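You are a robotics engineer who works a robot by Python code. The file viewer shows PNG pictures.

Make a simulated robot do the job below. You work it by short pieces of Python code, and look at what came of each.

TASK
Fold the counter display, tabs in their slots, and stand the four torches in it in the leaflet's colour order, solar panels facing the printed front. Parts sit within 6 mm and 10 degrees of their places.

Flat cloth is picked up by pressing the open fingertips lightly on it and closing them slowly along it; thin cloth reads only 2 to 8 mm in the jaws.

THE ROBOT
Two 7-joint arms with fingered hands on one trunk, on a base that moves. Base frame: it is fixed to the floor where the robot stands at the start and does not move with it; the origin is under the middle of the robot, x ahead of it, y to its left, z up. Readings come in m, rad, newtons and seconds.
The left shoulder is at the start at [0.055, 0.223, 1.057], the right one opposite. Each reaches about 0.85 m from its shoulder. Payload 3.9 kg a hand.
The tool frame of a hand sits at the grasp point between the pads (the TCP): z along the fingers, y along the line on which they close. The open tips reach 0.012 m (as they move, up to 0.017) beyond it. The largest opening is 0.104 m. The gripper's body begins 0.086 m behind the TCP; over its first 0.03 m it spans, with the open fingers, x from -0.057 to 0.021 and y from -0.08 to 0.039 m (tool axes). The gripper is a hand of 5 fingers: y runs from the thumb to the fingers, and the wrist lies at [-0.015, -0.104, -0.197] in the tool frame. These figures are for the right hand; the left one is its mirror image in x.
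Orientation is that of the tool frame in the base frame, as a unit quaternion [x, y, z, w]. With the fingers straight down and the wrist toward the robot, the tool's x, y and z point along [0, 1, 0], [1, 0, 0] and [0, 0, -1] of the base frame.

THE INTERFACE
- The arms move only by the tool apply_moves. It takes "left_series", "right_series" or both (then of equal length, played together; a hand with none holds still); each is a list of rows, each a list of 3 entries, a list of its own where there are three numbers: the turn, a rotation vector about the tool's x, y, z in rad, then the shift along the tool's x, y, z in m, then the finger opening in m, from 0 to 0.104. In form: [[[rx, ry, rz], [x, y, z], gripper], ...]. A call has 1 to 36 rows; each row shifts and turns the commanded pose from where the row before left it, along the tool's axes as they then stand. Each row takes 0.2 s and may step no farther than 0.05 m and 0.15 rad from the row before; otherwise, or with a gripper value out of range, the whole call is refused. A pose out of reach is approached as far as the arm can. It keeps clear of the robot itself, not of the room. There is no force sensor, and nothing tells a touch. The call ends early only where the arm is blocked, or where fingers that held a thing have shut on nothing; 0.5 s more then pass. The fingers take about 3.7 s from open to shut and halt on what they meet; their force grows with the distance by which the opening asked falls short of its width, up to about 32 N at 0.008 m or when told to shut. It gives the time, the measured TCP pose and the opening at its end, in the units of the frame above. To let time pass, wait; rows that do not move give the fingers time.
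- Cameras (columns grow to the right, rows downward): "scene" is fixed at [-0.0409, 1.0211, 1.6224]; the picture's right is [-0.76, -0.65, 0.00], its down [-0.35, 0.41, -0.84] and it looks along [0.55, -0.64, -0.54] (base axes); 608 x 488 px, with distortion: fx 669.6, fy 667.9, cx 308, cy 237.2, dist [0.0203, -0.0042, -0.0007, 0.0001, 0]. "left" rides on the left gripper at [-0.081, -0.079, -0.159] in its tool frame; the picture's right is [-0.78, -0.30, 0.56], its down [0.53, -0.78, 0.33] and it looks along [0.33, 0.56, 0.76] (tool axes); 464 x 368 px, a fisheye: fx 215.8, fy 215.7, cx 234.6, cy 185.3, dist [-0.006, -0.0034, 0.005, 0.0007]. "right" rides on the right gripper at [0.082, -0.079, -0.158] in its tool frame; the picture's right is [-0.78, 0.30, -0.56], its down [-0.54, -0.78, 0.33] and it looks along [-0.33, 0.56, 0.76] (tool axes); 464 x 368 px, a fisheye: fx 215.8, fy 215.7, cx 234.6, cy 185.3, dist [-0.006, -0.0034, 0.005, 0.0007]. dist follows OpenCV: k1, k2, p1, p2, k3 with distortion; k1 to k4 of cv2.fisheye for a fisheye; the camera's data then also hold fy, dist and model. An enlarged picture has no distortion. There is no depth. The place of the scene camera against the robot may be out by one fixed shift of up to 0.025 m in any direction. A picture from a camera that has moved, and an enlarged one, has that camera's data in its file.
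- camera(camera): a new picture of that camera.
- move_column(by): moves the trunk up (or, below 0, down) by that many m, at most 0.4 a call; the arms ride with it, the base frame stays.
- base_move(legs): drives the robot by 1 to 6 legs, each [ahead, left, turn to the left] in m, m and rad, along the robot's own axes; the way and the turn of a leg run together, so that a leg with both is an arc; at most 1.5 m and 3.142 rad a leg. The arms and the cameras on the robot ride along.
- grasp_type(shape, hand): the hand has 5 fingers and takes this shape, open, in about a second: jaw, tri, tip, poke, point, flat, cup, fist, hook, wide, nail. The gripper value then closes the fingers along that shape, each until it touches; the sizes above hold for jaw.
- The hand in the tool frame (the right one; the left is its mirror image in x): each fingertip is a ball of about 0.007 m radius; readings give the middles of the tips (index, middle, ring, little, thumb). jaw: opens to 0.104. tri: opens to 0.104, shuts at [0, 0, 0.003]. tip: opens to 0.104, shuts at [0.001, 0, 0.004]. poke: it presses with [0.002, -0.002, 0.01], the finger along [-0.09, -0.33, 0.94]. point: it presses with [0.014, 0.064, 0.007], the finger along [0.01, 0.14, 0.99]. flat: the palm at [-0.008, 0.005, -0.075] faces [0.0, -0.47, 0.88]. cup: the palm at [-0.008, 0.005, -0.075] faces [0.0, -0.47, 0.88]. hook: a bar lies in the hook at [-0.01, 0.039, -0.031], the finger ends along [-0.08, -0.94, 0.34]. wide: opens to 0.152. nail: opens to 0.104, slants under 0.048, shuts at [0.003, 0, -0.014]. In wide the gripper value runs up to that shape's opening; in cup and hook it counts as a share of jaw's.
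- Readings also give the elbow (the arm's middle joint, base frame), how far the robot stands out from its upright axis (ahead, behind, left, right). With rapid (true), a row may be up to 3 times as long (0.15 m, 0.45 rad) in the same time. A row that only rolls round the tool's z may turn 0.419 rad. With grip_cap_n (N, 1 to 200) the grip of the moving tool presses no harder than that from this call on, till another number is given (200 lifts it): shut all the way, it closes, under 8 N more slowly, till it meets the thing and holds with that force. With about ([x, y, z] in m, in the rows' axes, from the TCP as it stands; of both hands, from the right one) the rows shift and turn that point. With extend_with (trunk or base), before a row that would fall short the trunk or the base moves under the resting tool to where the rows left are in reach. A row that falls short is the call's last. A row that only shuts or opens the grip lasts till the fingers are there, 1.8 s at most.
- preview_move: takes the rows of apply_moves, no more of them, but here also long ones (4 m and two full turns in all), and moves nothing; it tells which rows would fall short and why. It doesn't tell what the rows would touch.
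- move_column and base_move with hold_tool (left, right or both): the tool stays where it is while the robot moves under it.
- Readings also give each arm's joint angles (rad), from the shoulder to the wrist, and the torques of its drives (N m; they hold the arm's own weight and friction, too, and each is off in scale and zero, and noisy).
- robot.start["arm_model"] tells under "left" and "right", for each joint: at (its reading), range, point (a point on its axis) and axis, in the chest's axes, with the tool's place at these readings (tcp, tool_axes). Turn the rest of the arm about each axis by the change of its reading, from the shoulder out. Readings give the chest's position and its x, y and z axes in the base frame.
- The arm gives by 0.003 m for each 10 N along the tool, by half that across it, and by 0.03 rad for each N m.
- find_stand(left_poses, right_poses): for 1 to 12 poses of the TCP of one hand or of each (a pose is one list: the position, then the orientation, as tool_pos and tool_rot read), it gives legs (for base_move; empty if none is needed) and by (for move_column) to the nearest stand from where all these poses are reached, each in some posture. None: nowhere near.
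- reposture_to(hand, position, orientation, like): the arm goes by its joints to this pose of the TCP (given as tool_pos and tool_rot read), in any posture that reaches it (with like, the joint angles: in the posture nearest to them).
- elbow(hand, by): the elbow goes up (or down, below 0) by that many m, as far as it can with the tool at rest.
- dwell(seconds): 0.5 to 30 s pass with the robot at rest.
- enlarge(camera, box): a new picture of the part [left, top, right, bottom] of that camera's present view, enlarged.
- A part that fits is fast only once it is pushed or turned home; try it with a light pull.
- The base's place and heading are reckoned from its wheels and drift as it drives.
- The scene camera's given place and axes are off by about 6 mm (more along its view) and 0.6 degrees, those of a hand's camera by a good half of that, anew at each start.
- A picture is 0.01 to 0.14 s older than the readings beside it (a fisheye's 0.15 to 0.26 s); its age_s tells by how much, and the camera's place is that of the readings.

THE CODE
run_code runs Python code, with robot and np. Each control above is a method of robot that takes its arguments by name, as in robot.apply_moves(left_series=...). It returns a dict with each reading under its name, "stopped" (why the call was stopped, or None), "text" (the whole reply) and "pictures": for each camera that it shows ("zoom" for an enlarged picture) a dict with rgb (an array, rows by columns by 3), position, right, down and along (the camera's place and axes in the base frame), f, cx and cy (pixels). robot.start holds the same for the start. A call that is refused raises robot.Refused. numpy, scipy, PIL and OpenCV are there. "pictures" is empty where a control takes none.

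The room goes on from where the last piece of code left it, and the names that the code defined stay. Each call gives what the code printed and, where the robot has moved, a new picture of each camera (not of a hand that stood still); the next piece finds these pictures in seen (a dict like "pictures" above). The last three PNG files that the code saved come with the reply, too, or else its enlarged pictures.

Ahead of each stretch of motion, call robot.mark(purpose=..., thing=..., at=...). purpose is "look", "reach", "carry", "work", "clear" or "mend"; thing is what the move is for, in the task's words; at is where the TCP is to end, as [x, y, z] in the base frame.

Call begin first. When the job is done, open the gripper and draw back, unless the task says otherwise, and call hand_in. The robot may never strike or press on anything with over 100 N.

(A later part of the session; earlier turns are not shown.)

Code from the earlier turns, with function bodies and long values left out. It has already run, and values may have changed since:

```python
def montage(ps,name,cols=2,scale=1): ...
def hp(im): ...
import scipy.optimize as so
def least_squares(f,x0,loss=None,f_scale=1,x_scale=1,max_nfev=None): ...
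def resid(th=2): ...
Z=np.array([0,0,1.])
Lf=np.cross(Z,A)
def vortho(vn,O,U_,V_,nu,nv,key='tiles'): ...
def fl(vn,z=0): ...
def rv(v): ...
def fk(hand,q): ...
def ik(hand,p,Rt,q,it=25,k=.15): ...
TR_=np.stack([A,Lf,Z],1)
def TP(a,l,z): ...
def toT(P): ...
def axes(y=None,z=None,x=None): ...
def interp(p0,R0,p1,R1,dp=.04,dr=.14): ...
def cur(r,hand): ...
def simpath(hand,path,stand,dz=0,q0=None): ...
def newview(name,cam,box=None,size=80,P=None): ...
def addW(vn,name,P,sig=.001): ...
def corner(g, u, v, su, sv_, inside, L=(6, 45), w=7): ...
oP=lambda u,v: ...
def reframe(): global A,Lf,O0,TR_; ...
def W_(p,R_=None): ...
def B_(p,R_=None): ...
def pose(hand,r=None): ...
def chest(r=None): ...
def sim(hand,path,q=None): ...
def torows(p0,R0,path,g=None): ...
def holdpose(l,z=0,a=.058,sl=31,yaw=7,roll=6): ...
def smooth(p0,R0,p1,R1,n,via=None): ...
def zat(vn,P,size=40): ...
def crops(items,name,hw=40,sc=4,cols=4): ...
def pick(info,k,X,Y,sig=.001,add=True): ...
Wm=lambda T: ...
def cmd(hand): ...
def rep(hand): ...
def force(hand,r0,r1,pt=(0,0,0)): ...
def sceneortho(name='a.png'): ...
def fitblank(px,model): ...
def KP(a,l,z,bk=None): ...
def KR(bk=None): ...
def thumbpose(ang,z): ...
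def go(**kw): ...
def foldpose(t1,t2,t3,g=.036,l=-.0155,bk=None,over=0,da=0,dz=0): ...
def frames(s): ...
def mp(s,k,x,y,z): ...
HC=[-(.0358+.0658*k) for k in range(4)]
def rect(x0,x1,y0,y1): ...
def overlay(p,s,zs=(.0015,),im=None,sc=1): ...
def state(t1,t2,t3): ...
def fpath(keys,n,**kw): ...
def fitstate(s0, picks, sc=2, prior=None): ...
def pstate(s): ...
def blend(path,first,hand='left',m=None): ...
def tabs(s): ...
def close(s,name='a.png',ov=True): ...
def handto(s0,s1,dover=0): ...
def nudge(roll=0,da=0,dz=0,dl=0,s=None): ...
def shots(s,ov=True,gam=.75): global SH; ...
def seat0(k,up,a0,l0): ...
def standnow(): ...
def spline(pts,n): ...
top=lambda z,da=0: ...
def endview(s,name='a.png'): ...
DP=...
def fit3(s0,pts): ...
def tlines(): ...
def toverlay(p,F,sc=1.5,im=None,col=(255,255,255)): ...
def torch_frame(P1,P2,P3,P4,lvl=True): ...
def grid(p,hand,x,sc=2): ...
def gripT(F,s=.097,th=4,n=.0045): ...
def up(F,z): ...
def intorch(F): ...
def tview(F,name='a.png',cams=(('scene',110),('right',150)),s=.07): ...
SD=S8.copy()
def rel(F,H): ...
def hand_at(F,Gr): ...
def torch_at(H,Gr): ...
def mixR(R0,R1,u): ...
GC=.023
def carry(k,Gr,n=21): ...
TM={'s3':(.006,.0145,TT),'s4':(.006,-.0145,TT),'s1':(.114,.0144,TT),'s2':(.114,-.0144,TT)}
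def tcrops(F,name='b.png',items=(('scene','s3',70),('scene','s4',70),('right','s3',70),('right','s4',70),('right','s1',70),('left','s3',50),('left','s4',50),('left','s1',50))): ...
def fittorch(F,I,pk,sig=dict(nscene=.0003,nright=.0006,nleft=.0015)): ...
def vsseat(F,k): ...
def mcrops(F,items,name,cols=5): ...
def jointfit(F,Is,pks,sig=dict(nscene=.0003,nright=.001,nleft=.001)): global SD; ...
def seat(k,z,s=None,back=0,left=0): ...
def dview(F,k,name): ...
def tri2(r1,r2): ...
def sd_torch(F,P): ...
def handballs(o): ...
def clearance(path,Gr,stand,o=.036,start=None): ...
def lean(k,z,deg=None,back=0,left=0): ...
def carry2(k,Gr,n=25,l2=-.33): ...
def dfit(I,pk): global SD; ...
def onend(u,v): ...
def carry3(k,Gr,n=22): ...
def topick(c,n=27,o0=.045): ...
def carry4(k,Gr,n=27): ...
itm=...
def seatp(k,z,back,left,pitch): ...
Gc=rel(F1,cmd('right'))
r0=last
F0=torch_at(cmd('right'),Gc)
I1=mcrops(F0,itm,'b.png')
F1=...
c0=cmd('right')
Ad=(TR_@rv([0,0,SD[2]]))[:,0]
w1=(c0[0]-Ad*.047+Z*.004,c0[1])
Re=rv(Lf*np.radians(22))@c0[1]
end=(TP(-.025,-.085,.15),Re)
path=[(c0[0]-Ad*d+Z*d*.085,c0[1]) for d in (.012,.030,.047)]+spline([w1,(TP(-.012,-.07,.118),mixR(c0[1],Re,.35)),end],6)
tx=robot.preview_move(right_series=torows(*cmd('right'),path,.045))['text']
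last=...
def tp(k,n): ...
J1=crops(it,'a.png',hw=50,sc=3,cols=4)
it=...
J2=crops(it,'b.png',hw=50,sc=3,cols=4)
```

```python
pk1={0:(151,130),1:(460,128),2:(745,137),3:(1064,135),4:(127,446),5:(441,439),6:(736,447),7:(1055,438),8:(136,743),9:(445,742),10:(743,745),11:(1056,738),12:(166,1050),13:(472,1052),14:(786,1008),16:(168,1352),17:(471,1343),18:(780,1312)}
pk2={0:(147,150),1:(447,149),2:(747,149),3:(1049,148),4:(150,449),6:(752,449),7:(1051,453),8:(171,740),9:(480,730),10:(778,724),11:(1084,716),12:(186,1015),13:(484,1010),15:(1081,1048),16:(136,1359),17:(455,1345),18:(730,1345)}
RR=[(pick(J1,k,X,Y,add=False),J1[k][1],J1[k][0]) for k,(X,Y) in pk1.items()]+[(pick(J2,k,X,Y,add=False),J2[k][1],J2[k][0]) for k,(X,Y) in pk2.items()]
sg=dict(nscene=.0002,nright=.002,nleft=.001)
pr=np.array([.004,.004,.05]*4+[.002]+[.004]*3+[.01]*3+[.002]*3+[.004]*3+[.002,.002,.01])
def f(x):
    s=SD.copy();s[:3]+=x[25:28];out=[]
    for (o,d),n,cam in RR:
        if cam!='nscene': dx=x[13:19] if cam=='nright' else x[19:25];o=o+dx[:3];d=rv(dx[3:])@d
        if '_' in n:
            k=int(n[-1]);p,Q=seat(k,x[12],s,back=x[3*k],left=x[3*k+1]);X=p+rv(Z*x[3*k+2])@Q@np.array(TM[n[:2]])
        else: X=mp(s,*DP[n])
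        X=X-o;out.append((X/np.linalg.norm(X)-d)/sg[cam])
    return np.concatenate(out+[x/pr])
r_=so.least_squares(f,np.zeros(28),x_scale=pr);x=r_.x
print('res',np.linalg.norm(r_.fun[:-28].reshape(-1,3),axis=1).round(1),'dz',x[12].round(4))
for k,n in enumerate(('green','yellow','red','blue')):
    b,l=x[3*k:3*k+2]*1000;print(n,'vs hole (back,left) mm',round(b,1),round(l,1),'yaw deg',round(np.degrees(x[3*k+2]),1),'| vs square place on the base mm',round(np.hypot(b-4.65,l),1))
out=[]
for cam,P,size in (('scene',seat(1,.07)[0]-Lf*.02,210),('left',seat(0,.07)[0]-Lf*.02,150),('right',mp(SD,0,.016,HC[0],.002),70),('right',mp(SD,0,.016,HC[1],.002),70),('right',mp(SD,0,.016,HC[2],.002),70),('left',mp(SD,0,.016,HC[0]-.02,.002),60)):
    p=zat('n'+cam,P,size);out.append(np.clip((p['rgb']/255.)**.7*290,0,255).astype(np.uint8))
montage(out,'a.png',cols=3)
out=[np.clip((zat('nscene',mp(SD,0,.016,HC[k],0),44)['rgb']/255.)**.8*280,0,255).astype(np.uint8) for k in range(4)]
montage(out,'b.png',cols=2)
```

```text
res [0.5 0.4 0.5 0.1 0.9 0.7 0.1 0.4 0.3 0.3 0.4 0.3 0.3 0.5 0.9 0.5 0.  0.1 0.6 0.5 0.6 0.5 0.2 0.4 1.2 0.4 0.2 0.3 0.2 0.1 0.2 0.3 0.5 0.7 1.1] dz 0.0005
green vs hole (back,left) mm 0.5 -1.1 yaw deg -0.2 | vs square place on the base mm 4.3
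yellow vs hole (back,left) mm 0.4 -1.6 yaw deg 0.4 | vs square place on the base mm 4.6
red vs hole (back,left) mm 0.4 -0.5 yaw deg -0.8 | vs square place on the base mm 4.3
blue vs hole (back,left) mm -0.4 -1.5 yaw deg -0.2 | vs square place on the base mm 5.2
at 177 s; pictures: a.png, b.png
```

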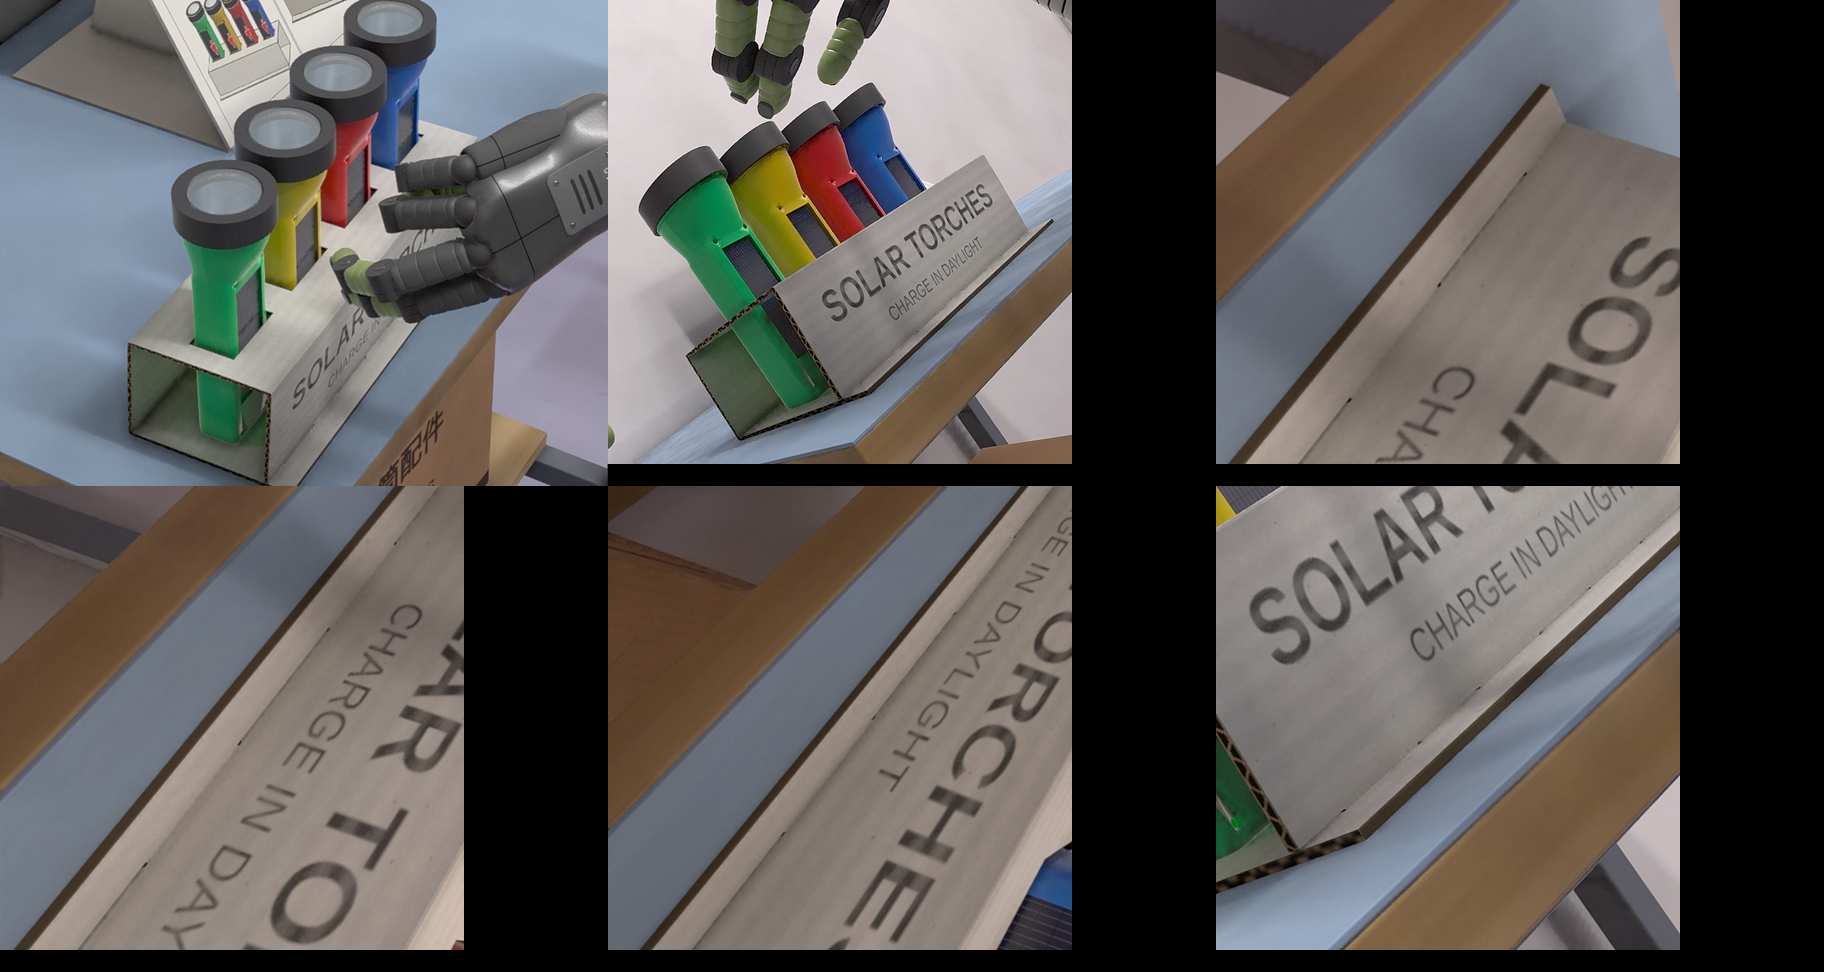

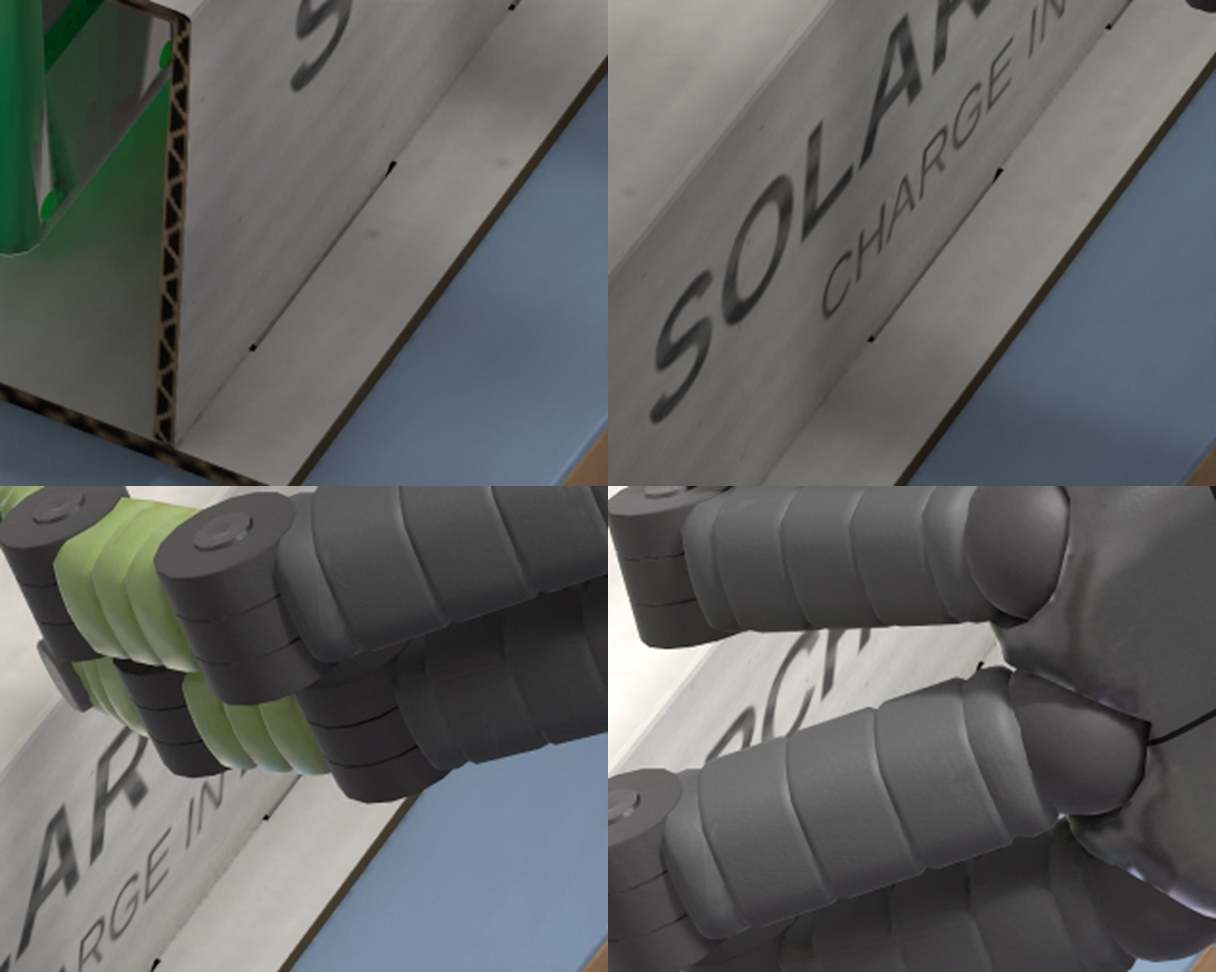

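```python
c0=cmd('right');end=(TP(-.07,-.11,.225),rv(Lf*np.radians(22))@c0[1])
P_=smooth(c0[0],c0[1],end[0],end[1],9)
path=[(P[0],P[1],.045+(.1-.045)*(i+1)/9) for i,P in enumerate(P_)]
clearance(path,None,[seat(k,0) for k in range(4)])
tx=robot.preview_move(right_series=torows(*c0,path,.1))['text'];print(tx[:300])
if tx.startswith('every row'):
    robot.mark(purpose='clear',thing='counter display',at=B_(end[0]).tolist())
    go(right=path,gr=.1,show='right')
    last=robot.dwell(seconds=1)
    for c_ in ('scene','left','right'): newview('n'+c_,c_)
    out=[np.clip((zat('nscene',mp(SD,0,.016,HC[k],0),44)['rgb']/255.)**.8*280,0,255).astype(np.uint8) for k in range(4)]
    out+=[zat('nscene',seat(1,.09)[0]-Lf*.03,260)['rgb'],zat('nleft',seat(0,.07)[0]-Lf*.02,150)['rgb']]
    montage(out,'a.png',cols=3)
```

```text
[-0.028, -0.087, 0.155] step 0.007 0.028 hand 45 torch 9000 tail None
[-0.033, -0.089, 0.163] step 0.009 0.039 hand 49 torch 9000 tail None
[-0.038, -0.092, 0.172] step 0.011 0.047 hand 54 torch 9000 tail None
[-0.044, -0.096, 0.182] step 0.012 0.052 hand 61 torch 9000 tail None
[-0.051, -0.099, 0.193] step 0.013 0.053 hand 69 torch 9000 tail None
[-0.057, -0.103, 0.203] step 0.012 0.052 hand 79 torch 9000 tail None
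[-0.062, -0.106, 0.212] step 0.011 0.047 hand 88 torch 9000 tail None
[-0.067, -0.108, 0.22] step 0.009 0.039 hand 96 torch 9000 tail None
[-0.07, -0.11, 0.225] step 0.007 0.028 hand 104 torch 9000 tail None
every row is in reach
right fingertips at the last pose, as now bent (base frame): [[0.42, 0.41, 1.039], [0.433, 0.412, 1.051], [0.413, 0.368, 1.104], [0.417, 0.367, 1.116], [0.439, 0.351, 1.043]]
right t=179.8 T[-0.0701 -0.109   0.2246] w=0.0979 err mm [-0.1  1.  -0.4] deg [-0.08  0.1   0.1 ]
   q [1.817, -0.047, -1.138, 2.077, 0.942, -1.555, 0.206] tq [12.35, -0.72, 6.61, -0.63, -0.9, 0.4, -0.14]
   tips [[0.0104, 0.057, 0.0038], [-0.0083, 0.0568, 0.0031], [-0.0257, -0.0075, -0.0546], [-0.0361, -0.0077, -0.062], [-0.0005, -0.0571, 0.0026]]
at 181 s; pictures: scene, right, a.png
```

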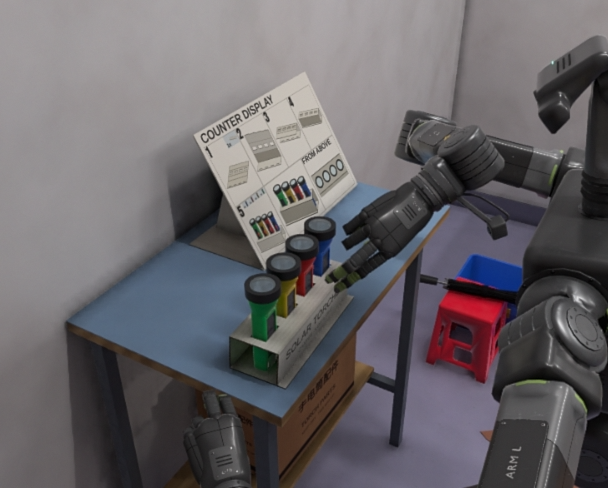

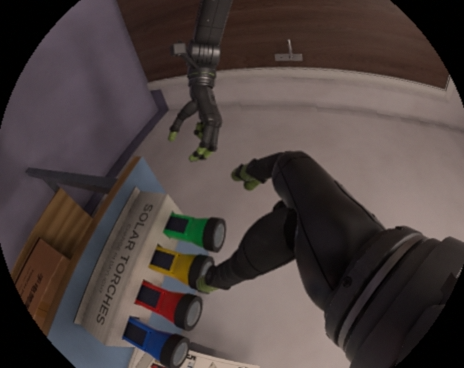

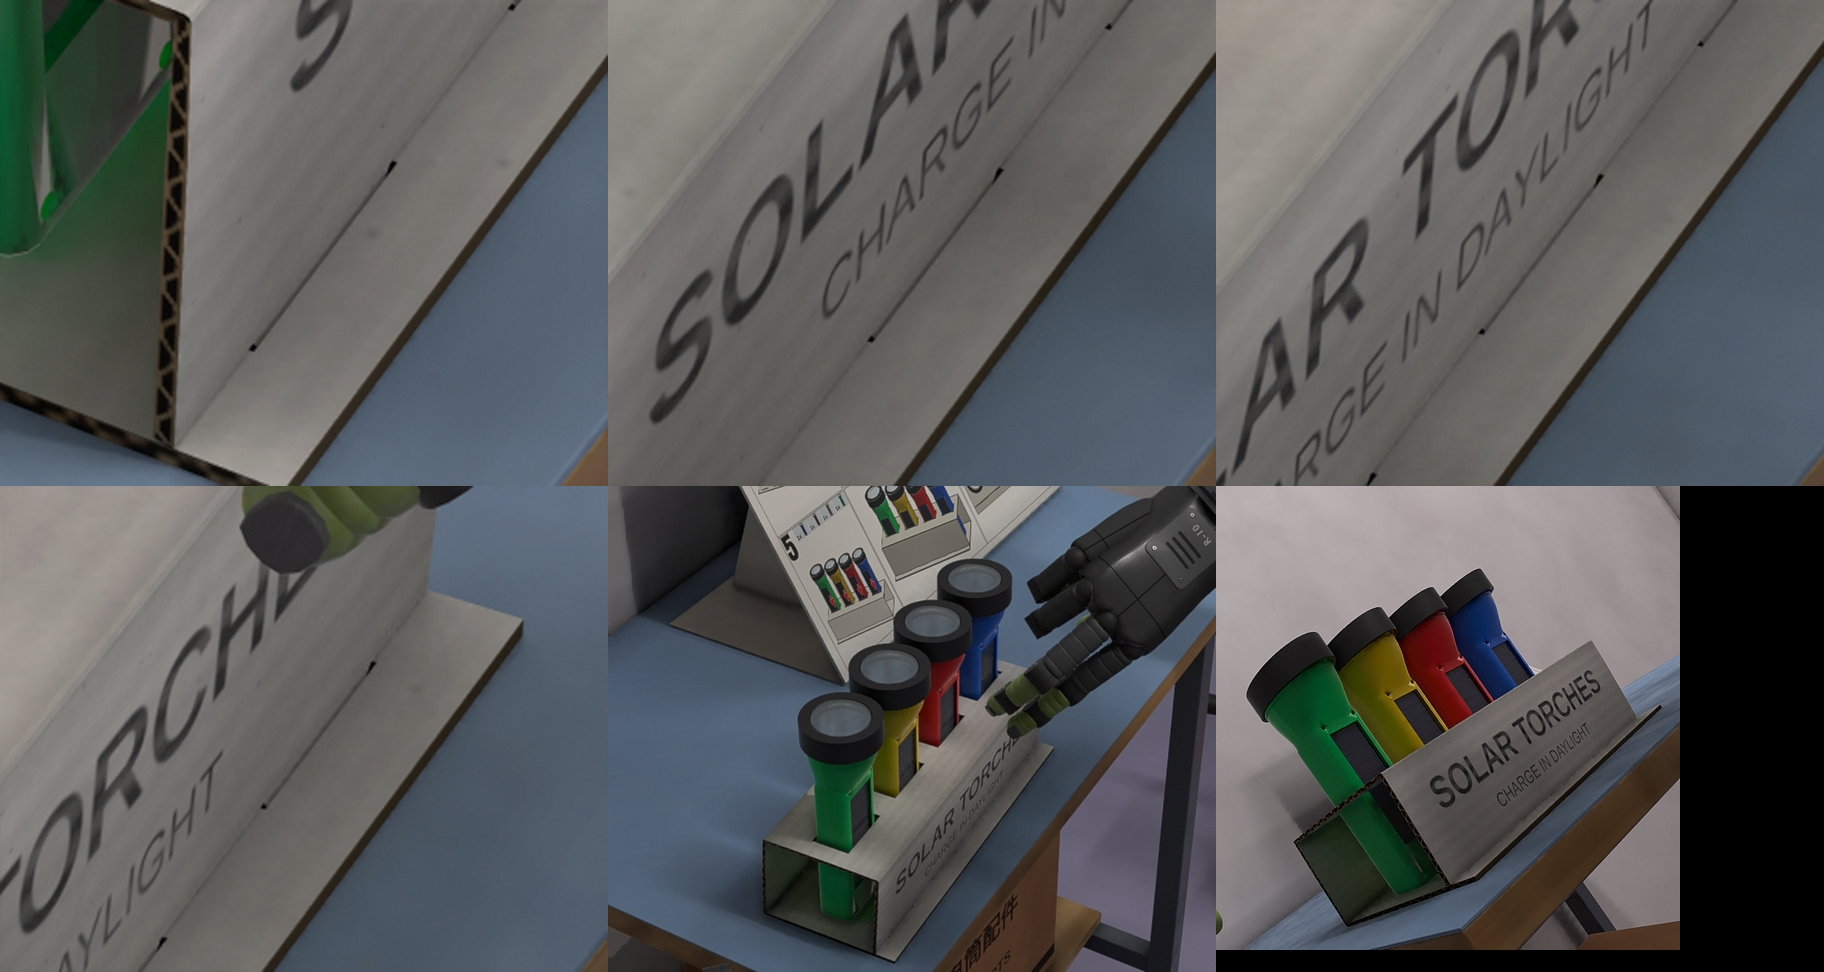

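Request:
hand_in()

```text
Handed in.
```

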